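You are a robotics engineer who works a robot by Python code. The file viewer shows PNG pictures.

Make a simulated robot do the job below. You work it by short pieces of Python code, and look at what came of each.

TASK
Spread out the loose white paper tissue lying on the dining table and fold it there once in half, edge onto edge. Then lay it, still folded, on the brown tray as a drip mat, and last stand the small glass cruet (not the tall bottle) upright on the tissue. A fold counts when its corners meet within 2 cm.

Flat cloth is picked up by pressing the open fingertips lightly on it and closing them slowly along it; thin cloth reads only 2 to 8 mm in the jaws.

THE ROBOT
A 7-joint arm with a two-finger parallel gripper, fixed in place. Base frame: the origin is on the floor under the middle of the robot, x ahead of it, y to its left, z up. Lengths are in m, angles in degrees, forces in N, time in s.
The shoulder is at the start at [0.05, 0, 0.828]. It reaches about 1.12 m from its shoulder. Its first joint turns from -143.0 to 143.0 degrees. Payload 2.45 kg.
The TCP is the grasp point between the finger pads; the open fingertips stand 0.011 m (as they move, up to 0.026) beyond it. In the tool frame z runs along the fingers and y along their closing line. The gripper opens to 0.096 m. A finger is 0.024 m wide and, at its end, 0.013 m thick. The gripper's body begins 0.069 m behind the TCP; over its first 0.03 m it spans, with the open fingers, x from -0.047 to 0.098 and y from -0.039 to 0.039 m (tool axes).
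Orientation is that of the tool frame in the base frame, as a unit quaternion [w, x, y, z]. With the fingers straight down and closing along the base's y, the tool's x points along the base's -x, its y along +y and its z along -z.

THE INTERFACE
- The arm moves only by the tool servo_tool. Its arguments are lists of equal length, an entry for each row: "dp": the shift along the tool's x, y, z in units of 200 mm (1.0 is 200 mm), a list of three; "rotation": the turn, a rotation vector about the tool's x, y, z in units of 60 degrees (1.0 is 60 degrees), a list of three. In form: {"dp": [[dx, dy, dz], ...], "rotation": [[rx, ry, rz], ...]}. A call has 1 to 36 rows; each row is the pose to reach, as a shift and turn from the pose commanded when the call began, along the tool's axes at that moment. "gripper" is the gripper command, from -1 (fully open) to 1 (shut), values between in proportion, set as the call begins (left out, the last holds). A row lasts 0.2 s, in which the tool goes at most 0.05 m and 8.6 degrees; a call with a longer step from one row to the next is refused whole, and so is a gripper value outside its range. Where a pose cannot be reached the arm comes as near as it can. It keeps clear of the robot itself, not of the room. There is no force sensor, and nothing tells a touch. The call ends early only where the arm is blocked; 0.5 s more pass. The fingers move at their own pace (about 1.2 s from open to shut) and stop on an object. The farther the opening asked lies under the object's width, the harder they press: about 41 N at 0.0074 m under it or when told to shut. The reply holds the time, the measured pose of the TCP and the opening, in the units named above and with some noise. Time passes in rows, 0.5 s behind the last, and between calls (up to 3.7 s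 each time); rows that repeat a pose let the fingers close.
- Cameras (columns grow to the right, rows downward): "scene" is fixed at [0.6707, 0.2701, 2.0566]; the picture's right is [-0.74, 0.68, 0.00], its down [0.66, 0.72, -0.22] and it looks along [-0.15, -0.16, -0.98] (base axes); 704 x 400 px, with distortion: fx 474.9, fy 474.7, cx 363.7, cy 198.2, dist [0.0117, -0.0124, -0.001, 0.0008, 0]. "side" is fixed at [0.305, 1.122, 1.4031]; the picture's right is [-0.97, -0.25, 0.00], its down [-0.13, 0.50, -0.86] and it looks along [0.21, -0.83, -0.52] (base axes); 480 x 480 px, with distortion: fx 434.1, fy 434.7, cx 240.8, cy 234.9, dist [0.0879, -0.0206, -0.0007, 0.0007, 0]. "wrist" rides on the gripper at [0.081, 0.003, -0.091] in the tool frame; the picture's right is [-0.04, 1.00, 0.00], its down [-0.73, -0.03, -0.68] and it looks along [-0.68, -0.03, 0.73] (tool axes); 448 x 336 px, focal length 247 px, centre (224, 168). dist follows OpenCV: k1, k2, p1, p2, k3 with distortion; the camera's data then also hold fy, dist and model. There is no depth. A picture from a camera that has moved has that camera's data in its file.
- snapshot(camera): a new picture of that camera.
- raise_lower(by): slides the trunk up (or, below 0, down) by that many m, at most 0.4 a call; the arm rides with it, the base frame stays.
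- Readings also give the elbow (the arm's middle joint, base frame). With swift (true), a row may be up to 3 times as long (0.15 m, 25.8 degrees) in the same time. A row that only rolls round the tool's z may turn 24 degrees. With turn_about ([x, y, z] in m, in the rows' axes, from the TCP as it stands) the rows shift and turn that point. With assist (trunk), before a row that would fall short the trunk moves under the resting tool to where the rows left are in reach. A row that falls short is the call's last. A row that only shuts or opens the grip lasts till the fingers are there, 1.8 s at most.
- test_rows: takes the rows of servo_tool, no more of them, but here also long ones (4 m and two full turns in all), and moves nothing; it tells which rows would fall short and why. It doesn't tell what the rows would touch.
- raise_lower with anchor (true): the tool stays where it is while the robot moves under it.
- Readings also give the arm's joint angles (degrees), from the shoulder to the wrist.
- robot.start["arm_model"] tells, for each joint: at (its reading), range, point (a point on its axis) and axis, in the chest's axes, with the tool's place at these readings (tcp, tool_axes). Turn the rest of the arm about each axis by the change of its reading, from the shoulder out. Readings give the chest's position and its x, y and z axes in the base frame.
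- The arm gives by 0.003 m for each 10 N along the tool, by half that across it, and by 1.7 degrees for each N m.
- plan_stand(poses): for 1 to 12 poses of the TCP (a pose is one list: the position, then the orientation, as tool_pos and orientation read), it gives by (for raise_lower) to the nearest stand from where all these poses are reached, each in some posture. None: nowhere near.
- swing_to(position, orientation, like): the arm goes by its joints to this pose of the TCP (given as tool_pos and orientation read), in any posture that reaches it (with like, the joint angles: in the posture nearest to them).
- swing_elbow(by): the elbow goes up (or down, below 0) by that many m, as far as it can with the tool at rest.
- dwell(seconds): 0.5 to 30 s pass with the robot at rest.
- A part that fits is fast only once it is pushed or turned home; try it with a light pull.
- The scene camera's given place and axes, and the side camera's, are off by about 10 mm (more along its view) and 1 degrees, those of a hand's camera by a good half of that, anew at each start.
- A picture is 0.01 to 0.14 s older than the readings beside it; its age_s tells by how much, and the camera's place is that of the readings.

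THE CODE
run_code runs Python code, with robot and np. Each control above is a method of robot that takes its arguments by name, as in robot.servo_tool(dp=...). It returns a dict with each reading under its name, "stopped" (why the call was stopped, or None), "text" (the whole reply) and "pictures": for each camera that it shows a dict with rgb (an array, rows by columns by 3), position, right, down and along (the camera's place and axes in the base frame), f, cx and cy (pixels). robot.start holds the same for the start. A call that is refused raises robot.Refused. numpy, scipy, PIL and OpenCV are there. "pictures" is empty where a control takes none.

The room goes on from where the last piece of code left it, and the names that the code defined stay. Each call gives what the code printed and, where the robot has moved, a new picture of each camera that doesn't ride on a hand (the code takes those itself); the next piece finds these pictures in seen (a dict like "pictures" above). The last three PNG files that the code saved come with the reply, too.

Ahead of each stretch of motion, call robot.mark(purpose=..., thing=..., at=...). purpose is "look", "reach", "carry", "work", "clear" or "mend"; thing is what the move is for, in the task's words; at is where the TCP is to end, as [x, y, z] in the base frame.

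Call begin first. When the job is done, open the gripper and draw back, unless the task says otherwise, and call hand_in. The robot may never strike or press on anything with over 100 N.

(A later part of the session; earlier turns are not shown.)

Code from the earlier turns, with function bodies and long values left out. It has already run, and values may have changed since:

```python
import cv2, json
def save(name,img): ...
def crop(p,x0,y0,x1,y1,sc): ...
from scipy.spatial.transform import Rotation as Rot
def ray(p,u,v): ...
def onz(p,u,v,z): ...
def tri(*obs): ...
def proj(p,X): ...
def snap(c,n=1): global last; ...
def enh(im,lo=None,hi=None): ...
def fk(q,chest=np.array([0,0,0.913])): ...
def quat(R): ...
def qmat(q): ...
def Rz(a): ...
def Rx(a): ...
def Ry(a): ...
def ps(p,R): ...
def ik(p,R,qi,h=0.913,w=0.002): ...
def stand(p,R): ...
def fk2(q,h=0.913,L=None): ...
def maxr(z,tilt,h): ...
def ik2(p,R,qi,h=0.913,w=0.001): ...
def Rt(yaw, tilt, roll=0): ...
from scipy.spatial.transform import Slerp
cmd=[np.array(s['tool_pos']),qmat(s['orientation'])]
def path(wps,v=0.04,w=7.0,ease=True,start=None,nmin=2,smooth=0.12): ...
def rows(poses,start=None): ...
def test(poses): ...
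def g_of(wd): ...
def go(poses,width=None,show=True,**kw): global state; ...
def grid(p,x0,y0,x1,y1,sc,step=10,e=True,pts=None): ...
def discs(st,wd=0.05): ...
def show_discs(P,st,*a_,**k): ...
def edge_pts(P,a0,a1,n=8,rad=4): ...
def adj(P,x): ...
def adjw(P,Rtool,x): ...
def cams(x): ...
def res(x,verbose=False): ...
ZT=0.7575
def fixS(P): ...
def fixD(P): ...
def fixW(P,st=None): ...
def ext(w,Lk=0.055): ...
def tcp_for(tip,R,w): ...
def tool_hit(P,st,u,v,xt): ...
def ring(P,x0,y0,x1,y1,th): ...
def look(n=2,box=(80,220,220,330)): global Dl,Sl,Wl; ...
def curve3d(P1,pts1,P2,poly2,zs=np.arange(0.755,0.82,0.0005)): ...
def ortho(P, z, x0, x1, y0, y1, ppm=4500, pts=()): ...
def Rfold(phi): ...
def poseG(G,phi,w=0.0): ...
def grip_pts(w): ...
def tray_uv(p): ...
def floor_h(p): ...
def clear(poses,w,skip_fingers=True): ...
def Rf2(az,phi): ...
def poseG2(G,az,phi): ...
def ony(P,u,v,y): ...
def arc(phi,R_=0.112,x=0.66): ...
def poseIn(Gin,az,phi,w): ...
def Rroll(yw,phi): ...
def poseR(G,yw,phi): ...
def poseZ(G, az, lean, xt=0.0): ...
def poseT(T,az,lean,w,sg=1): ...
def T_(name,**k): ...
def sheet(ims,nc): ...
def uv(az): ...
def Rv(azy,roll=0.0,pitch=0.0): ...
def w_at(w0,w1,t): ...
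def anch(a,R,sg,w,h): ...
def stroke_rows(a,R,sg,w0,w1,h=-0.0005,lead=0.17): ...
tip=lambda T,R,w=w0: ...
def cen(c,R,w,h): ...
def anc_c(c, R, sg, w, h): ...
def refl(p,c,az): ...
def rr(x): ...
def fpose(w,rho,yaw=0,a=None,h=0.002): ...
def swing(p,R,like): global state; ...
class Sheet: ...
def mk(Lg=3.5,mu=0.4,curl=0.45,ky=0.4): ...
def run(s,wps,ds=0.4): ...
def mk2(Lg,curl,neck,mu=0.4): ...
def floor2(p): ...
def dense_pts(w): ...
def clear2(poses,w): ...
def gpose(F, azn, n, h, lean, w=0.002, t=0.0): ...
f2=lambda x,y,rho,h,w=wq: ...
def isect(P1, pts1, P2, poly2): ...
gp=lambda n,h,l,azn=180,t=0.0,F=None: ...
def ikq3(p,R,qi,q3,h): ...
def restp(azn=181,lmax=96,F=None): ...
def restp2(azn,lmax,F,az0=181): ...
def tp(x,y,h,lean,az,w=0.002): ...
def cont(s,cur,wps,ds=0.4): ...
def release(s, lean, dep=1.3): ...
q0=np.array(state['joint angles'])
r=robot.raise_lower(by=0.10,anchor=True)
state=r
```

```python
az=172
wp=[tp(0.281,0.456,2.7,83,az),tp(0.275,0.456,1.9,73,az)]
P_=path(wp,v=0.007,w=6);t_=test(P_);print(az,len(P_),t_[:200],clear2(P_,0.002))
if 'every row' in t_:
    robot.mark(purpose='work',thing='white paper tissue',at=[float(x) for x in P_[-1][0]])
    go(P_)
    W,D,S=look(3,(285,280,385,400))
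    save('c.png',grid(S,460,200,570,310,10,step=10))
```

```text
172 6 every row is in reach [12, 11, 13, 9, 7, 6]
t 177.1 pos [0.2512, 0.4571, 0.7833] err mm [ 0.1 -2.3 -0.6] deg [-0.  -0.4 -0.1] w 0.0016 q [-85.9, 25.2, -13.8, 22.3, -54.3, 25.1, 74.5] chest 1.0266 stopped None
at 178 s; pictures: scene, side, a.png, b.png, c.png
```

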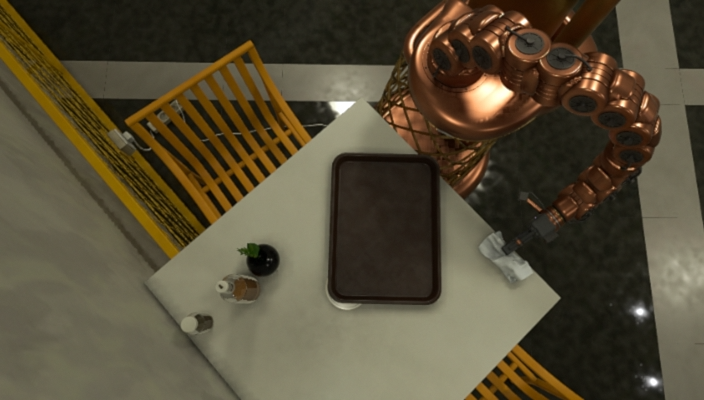

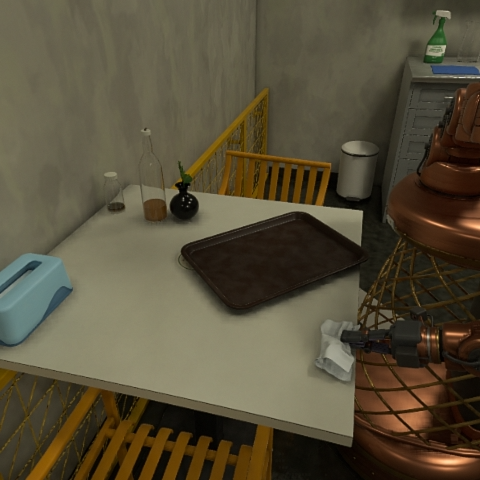

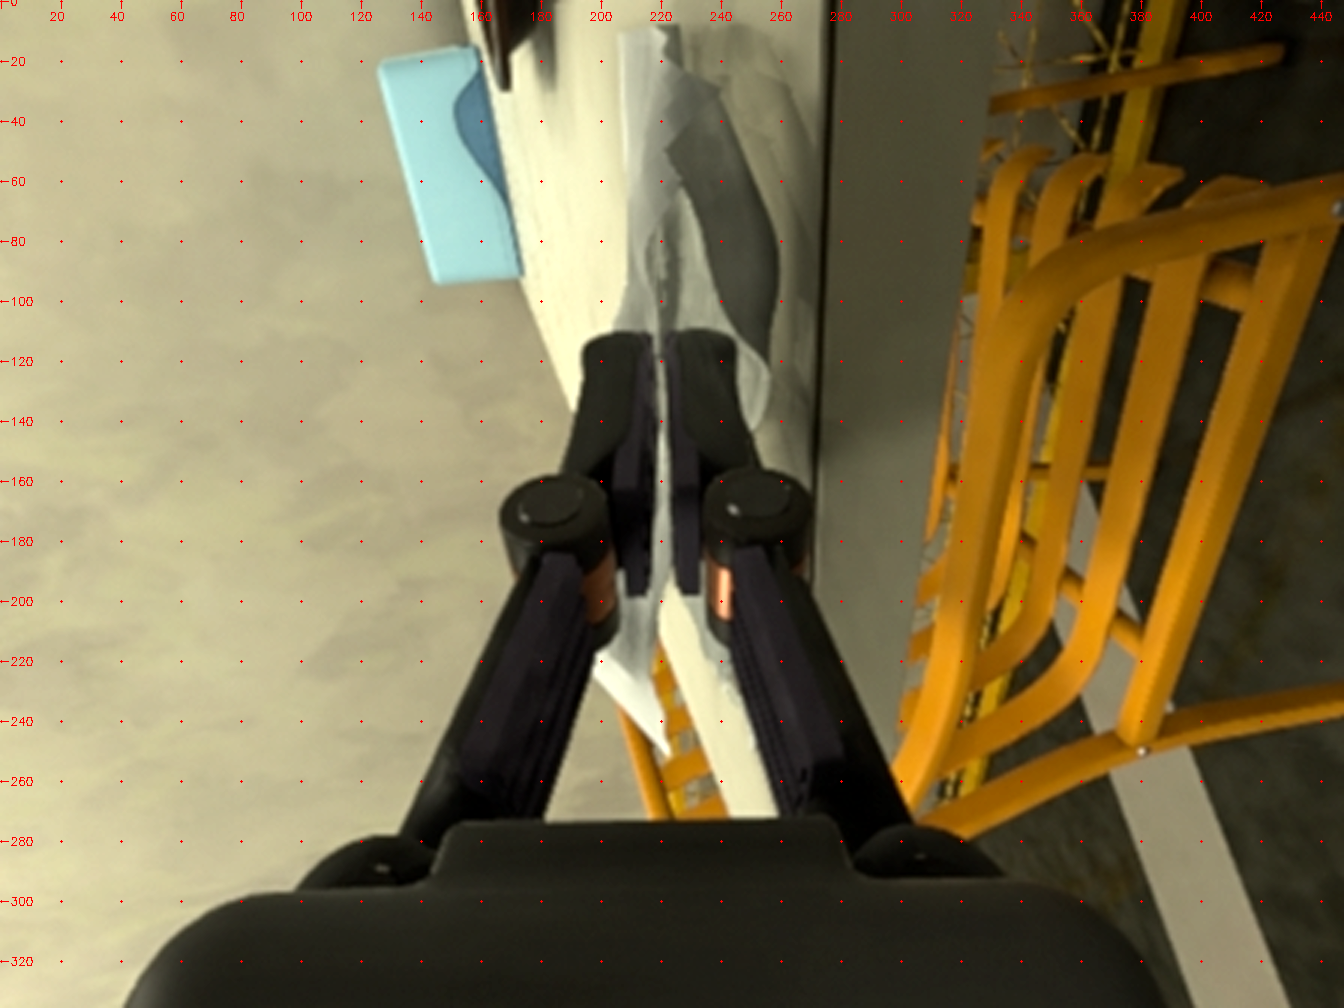

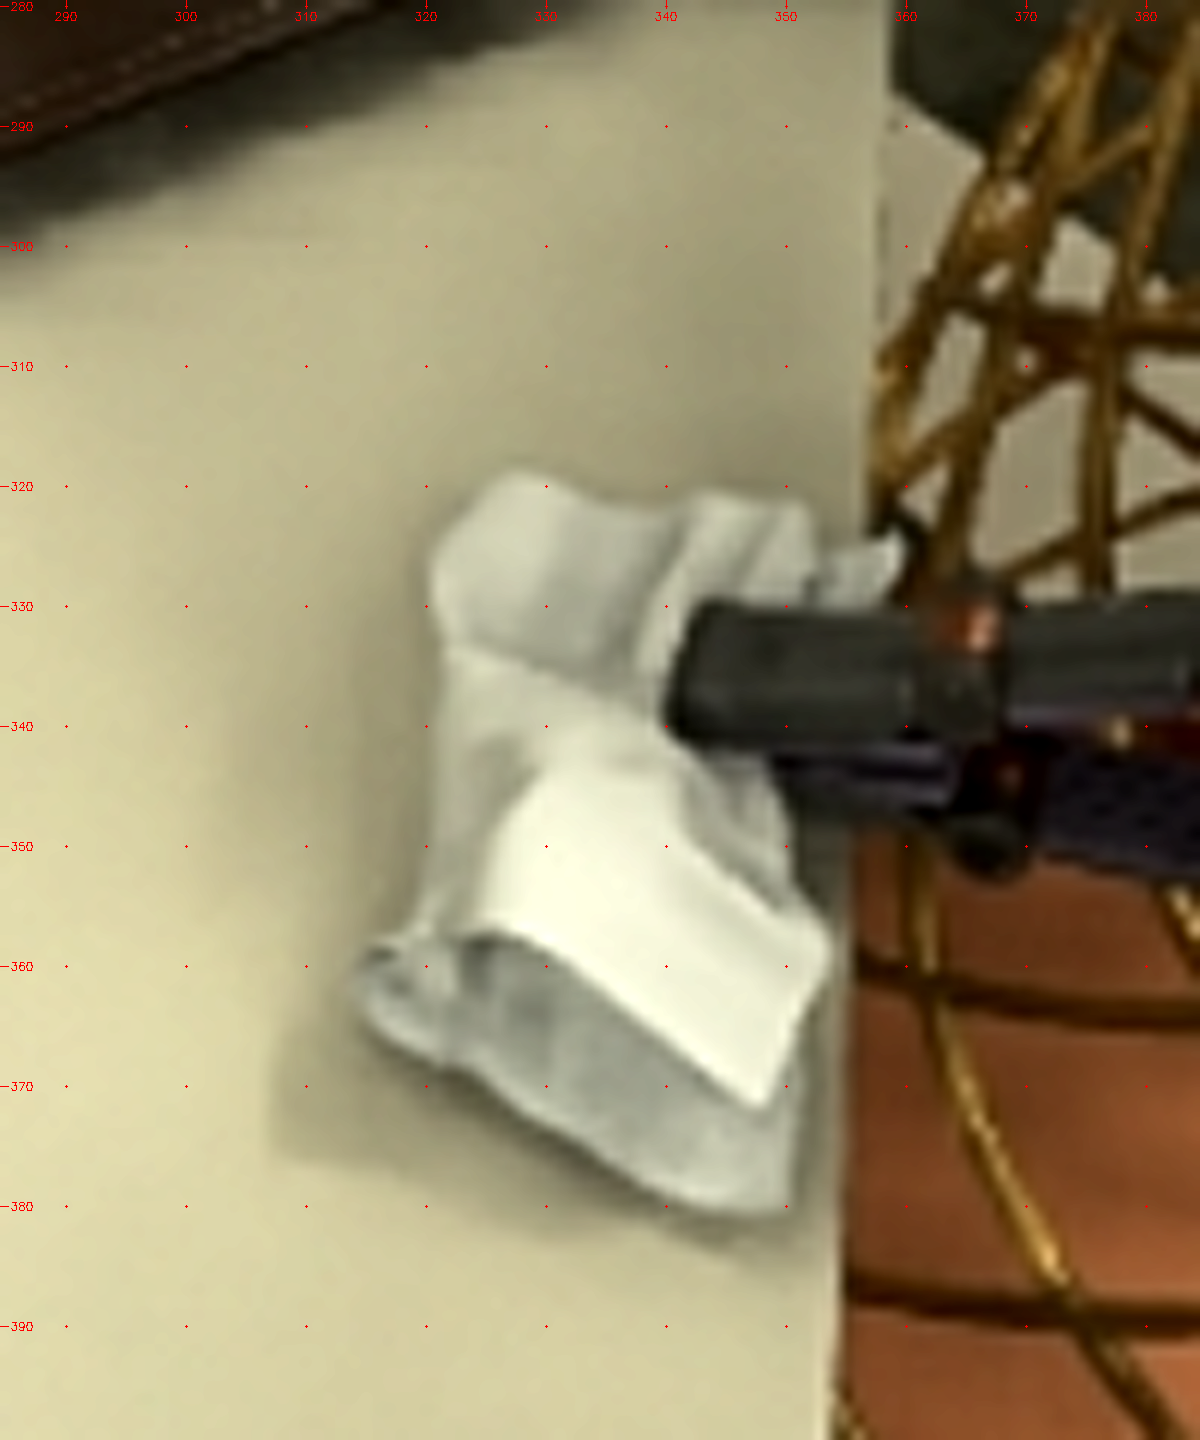

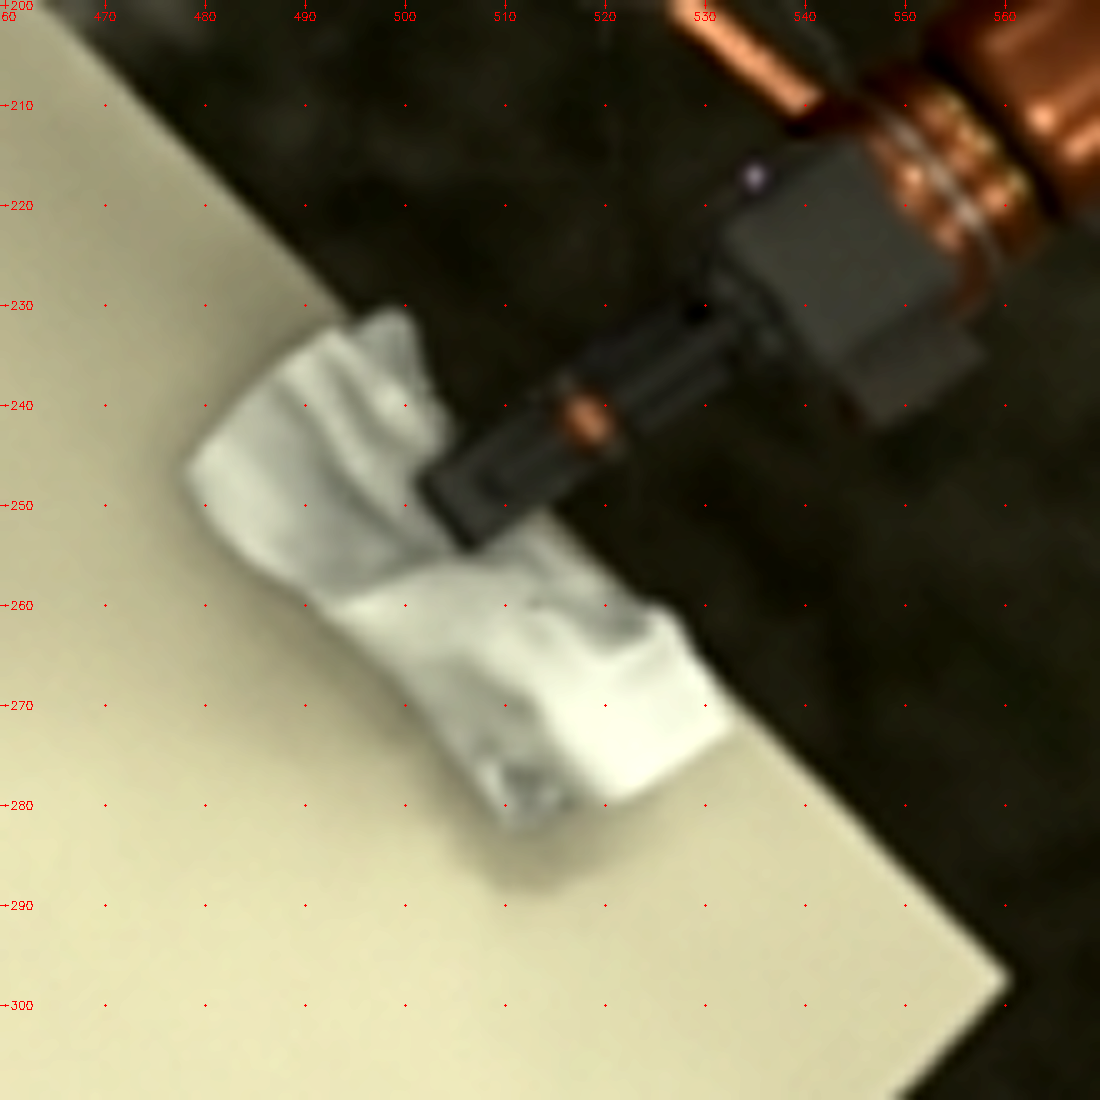

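```python
save('a.png',grid(W,190,0,290,160,8,step=10))
B=T_('B',D=(347.7,371.7),S=(532.7,271.5),W=(223,251))
Dd=T_('D',W=(222,49),D=(359.5,324),S=(500,230))
print('C',onz(D,350,380,ZT+0.003),onz(D,350,380,ZT+0.008))
T_('Aknee',D=(351.5,321.5),S=(494,232.5))
print(proj(W,onz(D,350,380,ZT+0.005)))
```

```text
B [0.2604 0.5441 0.7858] h 28 [1.9 1.  1.7]
D [0.2419 0.4067 0.7806] h 23 [1.3 1.8 1.1]
C [0.2535 0.5411 0.7605] [0.2539 0.5457 0.7655]
Aknee [0.2574 0.4002 0.7759] h 18 [0.7 0.7]
[[258.444 249.425]]
at 178 s; pictures: a.png
```

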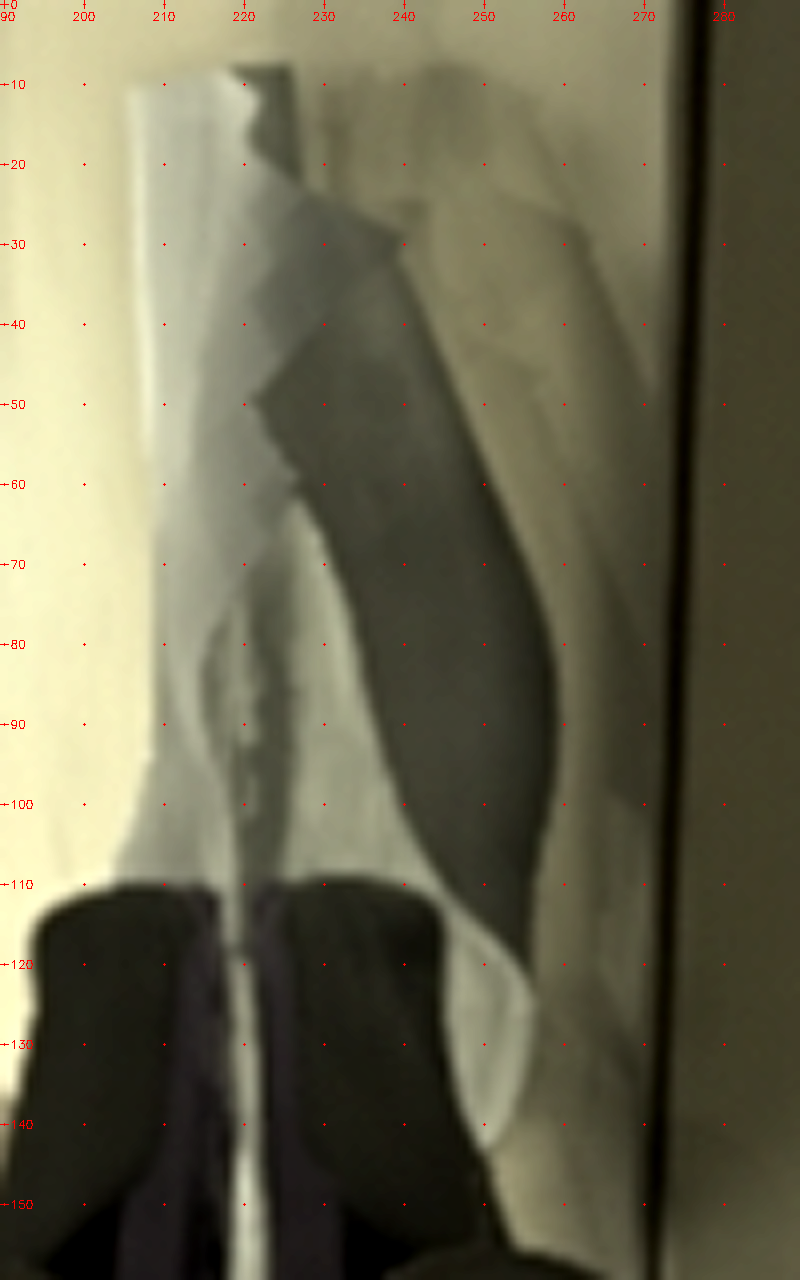

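```python
R=cmd[1];w0=0.002;w1=0.036
T=cmd[0]+R@np.array([0,w0/2,ext(w0)]);print(T,T[2]-ZT)
P_=stroke_rows(T[:2],R,+1,w0,w1,h=T[2]-ZT,lead=0.2)
print(len(P_),test(P_),[p.round(4) for p,_ in P_],clear2(P_[-1:],w1))
robot.mark(purpose='clear',thing='white paper tissue',at=[float(x) for x in P_[-1][0]])
go(P_,width=w1)
W,D,S=look(3,(285,280,385,400))
save('c.png',grid(S,460,200,570,310,10,step=10))
```

```text
[0.2747 0.456  0.7755] 0.01804369524403704
1 every row is in reach [array([0.2558, 0.4587, 0.8002])] [6]
t 178.5 pos [0.255, 0.4565, 0.8002] err mm [-0.8 -2.2  0. ] deg [ 0.2 -0.  -0.1] w 0.0359 q [-85.8, 24.3, -13.9, 22.9, -54.0, 24.7, 73.9] chest 1.0266 stopped None
at 179 s; pictures: scene, side, a.png, b.png, c.png
```

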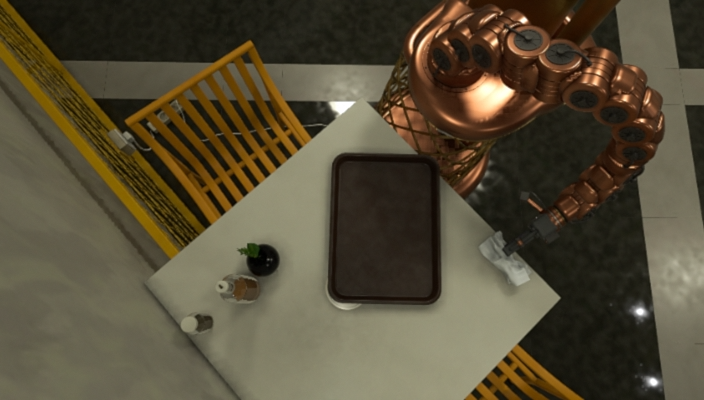

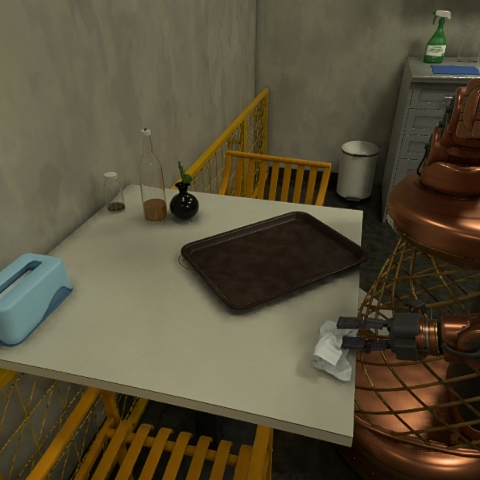

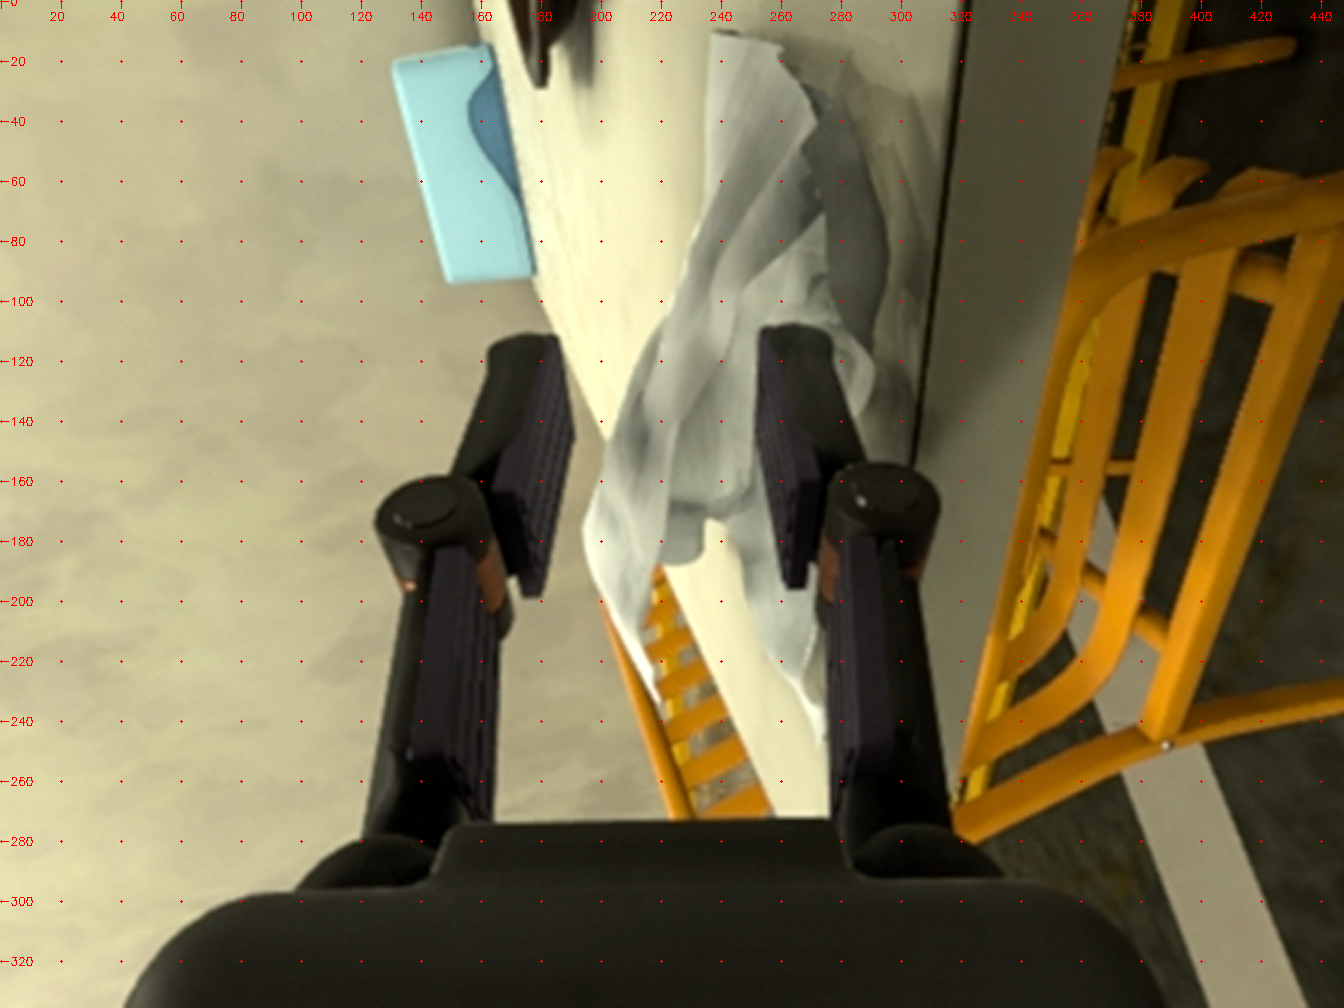

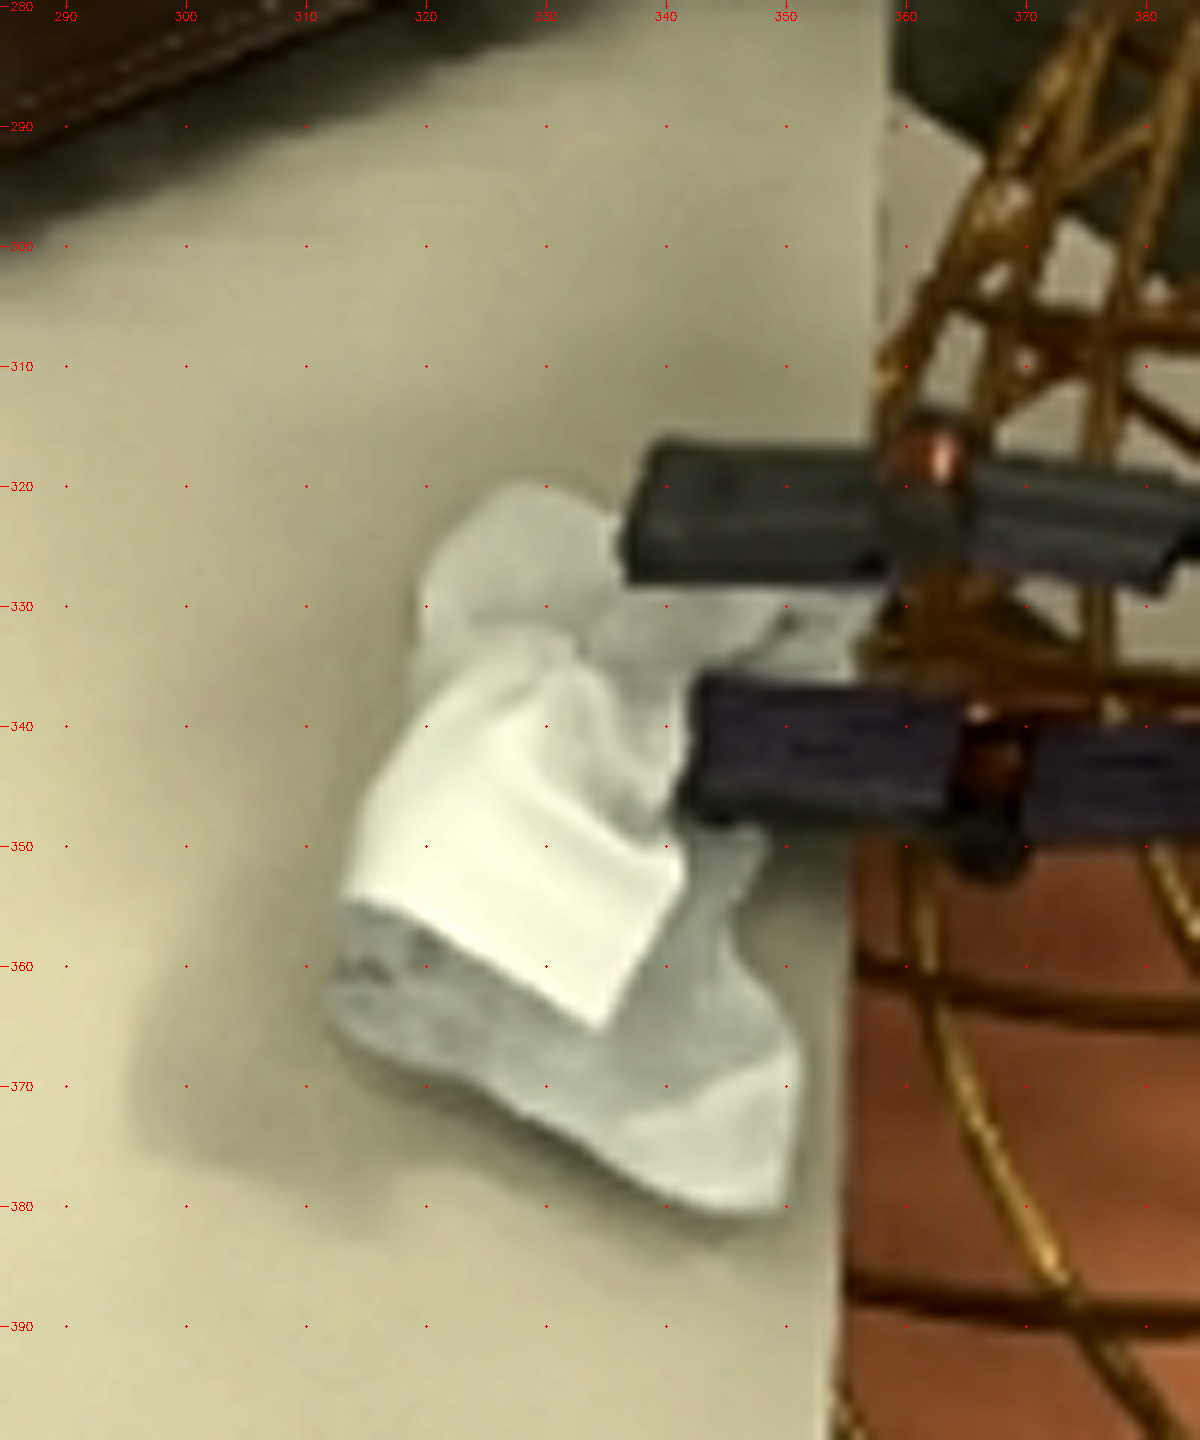

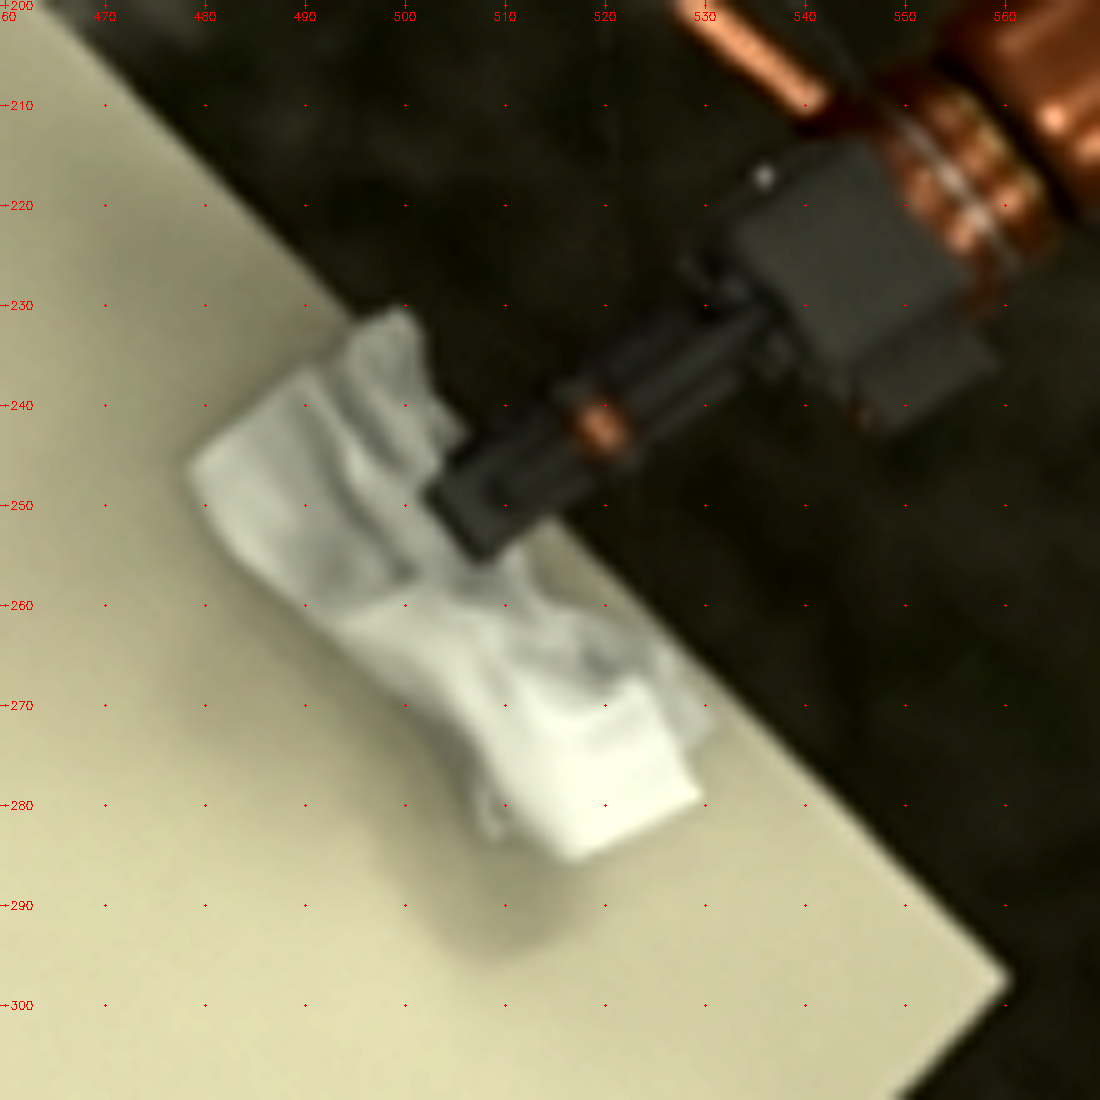

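```python
V57=(W,D,S)
save('a.png',grid(W,180,0,320,260,5,step=10))
B=T_('B',D=(334.5,365.3),S=(529.7,279.2),W=(221,238))
Dd=T_('D',W=(267,49),S=(500,230))
C=T_('C',D=(349,380),S=(530.7,271.5))
T_('Bknee',D=(313,354),S=(516.5,285.7))
T_('ABkink',D=(341.7,351.5),S=(523.5,267.5))
T_('Bloop',D=(312,364),S=(508.5,283.5))
T_('Afold',W=(237,11),S=(478,246.5))
T_('Afold',D=(327,319.5),S=(478,246.5))
save('b.png',ortho(S,ZT+0.015,0.22,0.36,0.37,0.58,ppm=6000))
```

```text
B [0.2842 0.5502 0.7996] h 42 [0.7 1.4 1.3]
D [0.2415 0.4071 0.7828] h 25 [1.2 1.2]
C [0.256  0.5441 0.763 ] h 5 [0.6 0.6]
Bknee [0.3237 0.5364 0.8013] h 44 [0.1 0.1]
ABkink [0.2744 0.5164 0.801 ] h 44 [0.6 0.6]
Bloop [0.3245 0.5249 0.7634] h 6 [0.6 0.6]
Afold [0.3148 0.3991 0.768 ] h 10 [1.3 1.3]
Afold [0.3107 0.3973 0.7654] h 8 [3.4 3.4]
at 179 s; pictures: a.png, b.png
```

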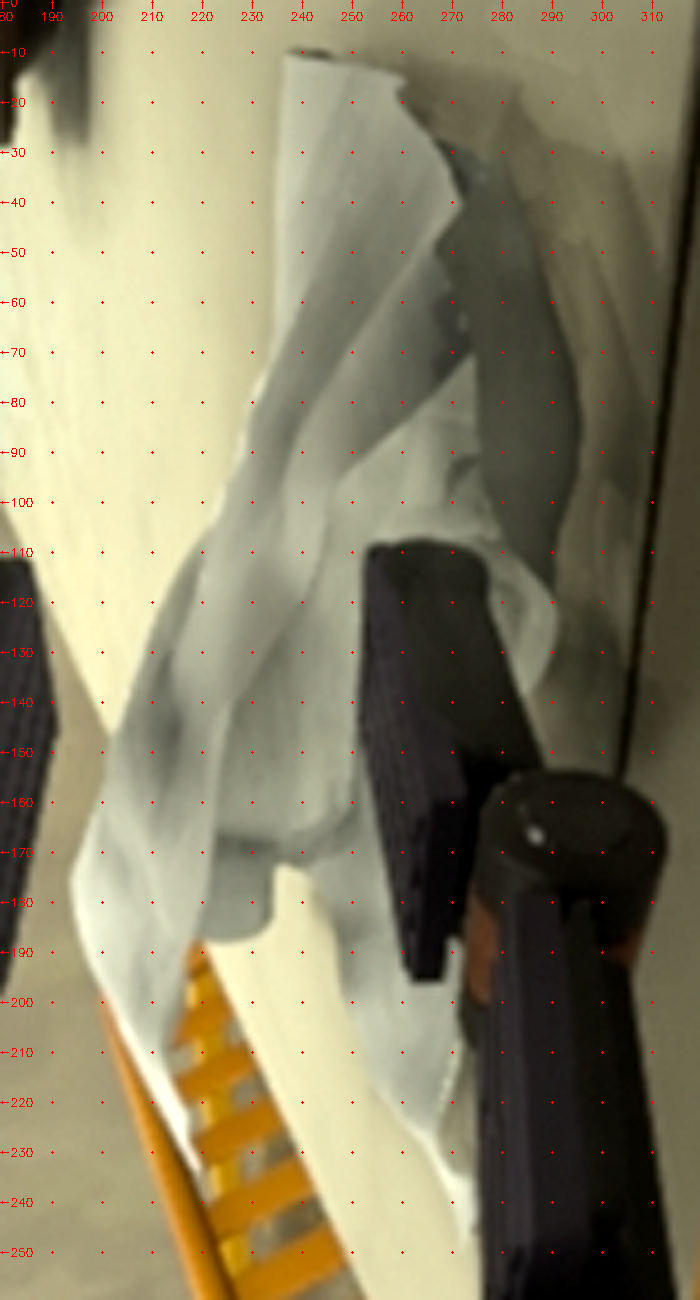

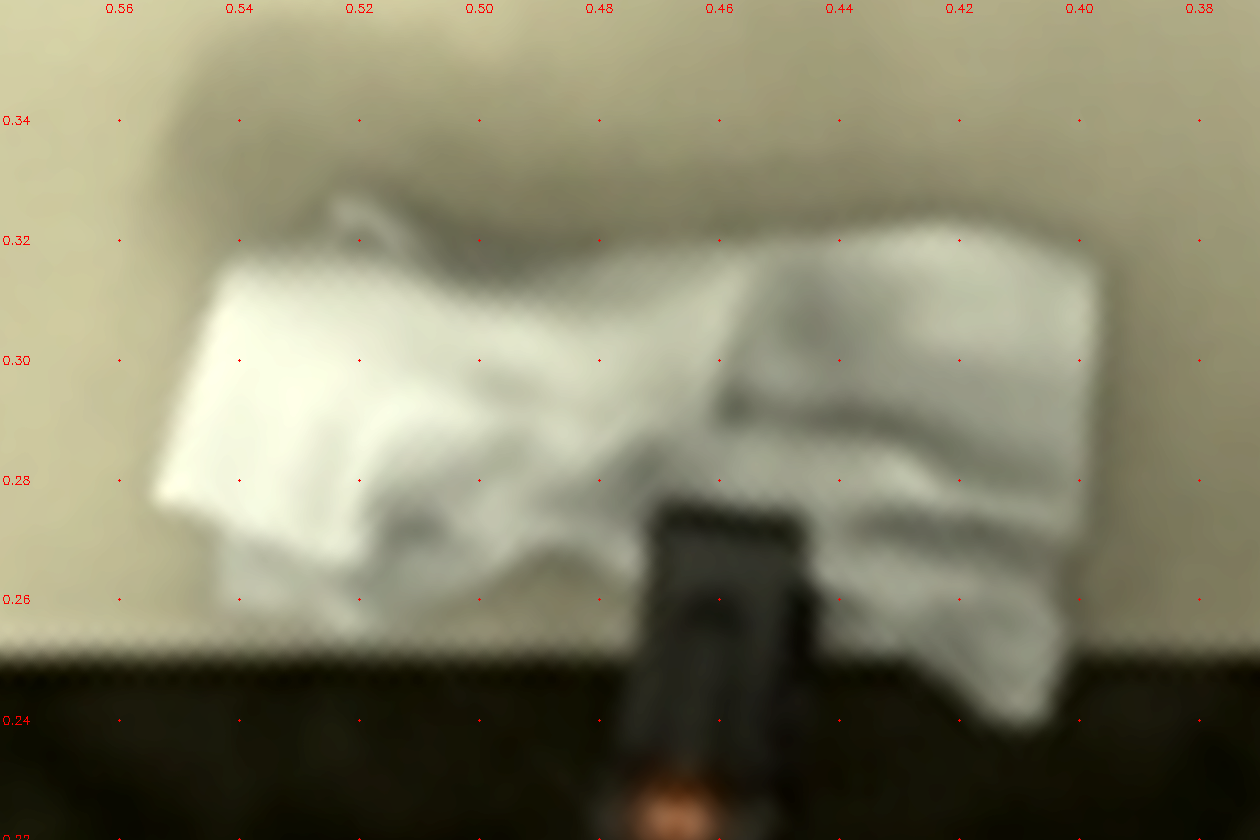

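```python
def ony(P,u,v,y):
    a=onz(P,u,v,P['position'][2]-0.05);d=a-P['position'];return P['position']+d*(y-P['position'][1])/d[1]
for nm,(u,v),y in [('fold',(237,11),0.399),('up1',(248,13),0.399),('up2',(260,16),0.40),('knee',(272,40),0.404),('ABhid',(275,70),0.42),('AB',(246,97),0.44),('A?',(281,62),0.412),('D',(267,49),0.407),('Dlow',(279,33),0.401),('Dlow2',(268,28),0.40)]:
    p=ony(W,u,v,y);print(nm,p.round(4),round((p[2]-ZT)*1000))
im=W['rgb'][0:130,225:310].astype(float);lo,hi=np.percentile(im,1),np.percentile(im,85);im=np.clip((im-lo)/(hi-lo),0,1)**0.7*255
save('a.png',cv2.resize(im.astype(np.uint8),None,fx=9,fy=9,interpolation=cv2.INTER_CUBIC))
print(W['position'])
```

```text
fold [0.2908 0.399  0.7763] 19
up1 [0.2705 0.399  0.7784] 21
up2 [0.2629 0.4    0.7762] 19
knee [0.2312 0.404  0.786 ] 29
ABhid [0.2561 0.42   0.7722] 15
AB [0.284  0.44   0.7755] 18
A? [0.2361 0.412  0.78  ] 23
D [0.2348 0.407  0.7859] 28
Dlow [0.2218 0.401  0.7886] 31
Dlow2 [0.2258 0.4    0.7899] 32
[0.1553 0.3912 0.8227]
at 179 s; pictures: a.png
```

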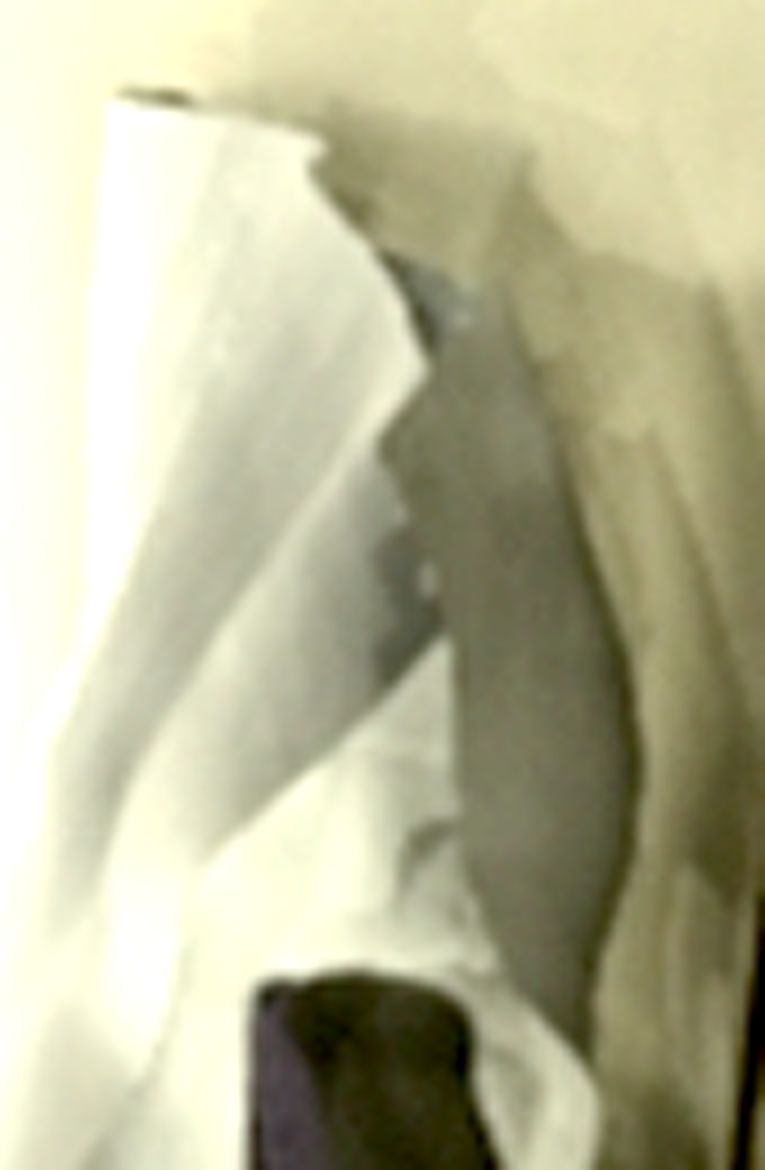

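```python
def onx(P,u,v,x):
    a=onz(P,u,v,P['position'][2]-0.05);d=a-P['position'];return P['position']+d*(x-P['position'][0])/d[0]
print(proj(W,np.array([0.3237,0.5364,0.8013])))
for u,v in [(195,175),(202,148),(212,120),(220,107),(229,82),(235,65),(236,30)]:
    print((u,v),[(onx(W,u,v,x)[1].round(3),round((onx(W,u,v,x)[2]-ZT)*1000)) for x in (0.30,0.315)])
def tis_clear(poses,w):
    G_=dense_pts(w);out=[]
    for p,R in poses:
        Q=G_@R.T+p
        top=np.interp(Q[:,1],[0.39,0.43,0.47,0.51,0.56],[0.02,0.024,0.035,0.05,0.048])
        dx=np.maximum(np.maximum(0.276-Q[:,0],Q[:,0]-0.33),0);dy=np.maximum(np.maximum(0.395-Q[:,1],Q[:,1]-0.555),0);dz=np.maximum(Q[:,2]-ZT-top,0)
        d=np.sqrt(dx*dx+dy*dy+dz*dz).min();d2=np.linalg.norm(Q-[0.2415,0.407,0.7828],axis=1).min()
        out.append((int(d*1000),int(d2*1000)))
    return out
R0=cmd[1];p0=cmd[0]
Rh=Rv(92);wP=0.076
hov=cen((0.335,0.4725),Rh,wP,0.085)
sl=Slerp([0,1],Rot.from_matrix([R0,Rh]))
wp=[(p0-R0[:,2]*0.018+[0,0,0.008],R0),(p0+[-0.015,0.003,0.05],sl(0.12).as_matrix()),(np.array([0.285,0.468,0.872]),sl(0.55).as_matrix()),hov]
P_=path(wp,v=0.025,w=8);print(len(P_),test(P_));print(clear2(P_,0.036));print(tis_clear(P_,0.036))
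```

```text
[[206.4209 193.7124]]
(195, 175) [(np.float64(0.496), 53), (np.float64(0.507), 52)]
(202, 148) [(np.float64(0.476), 45), (np.float64(0.484), 43)]
(212, 120) [(np.float64(0.457), 36), (np.float64(0.464), 33)]
(220, 107) [(np.float64(0.449), 30), (np.float64(0.455), 26)]
(229, 82) [(np.float64(0.435), 23), (np.float64(0.44), 18)]
(235, 65) [(np.float64(0.426), 18), (np.float64(0.43), 13)]
(236, 30) [(np.float64(0.408), 17), (np.float64(0.41), 12)]
16 every row is in reach
[11, 23, 48, 57, 63, 67, 71, 74, 76, 78, 79, 80, 81, 81, 80, 80]
[(10, 41), (18, 41), (26, 48), (31, 56), (33, 62), (34, 69), (36, 77), (38, 84), (38, 91), (38, 96), (38, 100), (37, 102), (36, 103), (35, 103), (33, 104), (32, 104)]
at 179 s; pictures: scene, side
```

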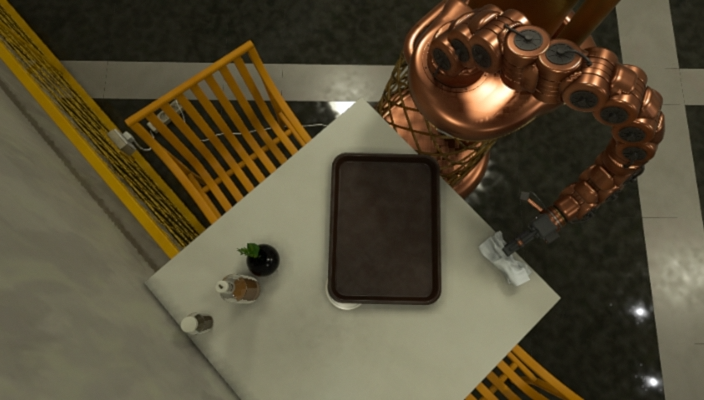

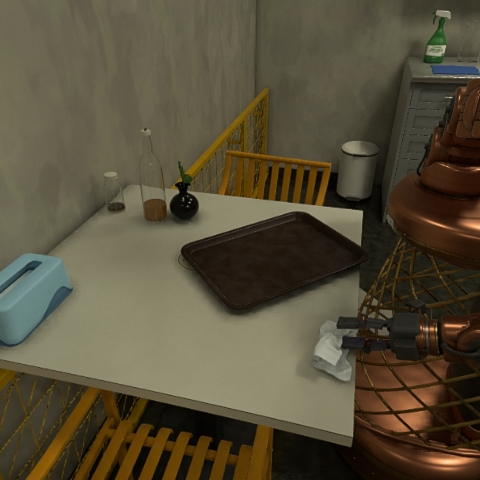

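```python
robot.mark(purpose='reach',thing='white paper tissue',at=[float(x) for x in P_[-1][0]])
go(P_)
W,D,S=look(3,(285,280,385,400))
save('c.png',ortho(W,ZT+0.012,0.22,0.36,0.37,0.58,ppm=6000))
```

```text
t 182.9 pos [0.3371, 0.4714, 0.8628] err mm [ 2.1 -1.1  1.8] deg [ 0.  -0.2 -0.1] w 0.0359 q [-77.7, 14.6, 19.8, 20.8, -36.2, 17.2, 70.3] chest 1.0231 stopped None
at 183 s; pictures: scene, side, a.png, b.png, c.png
```

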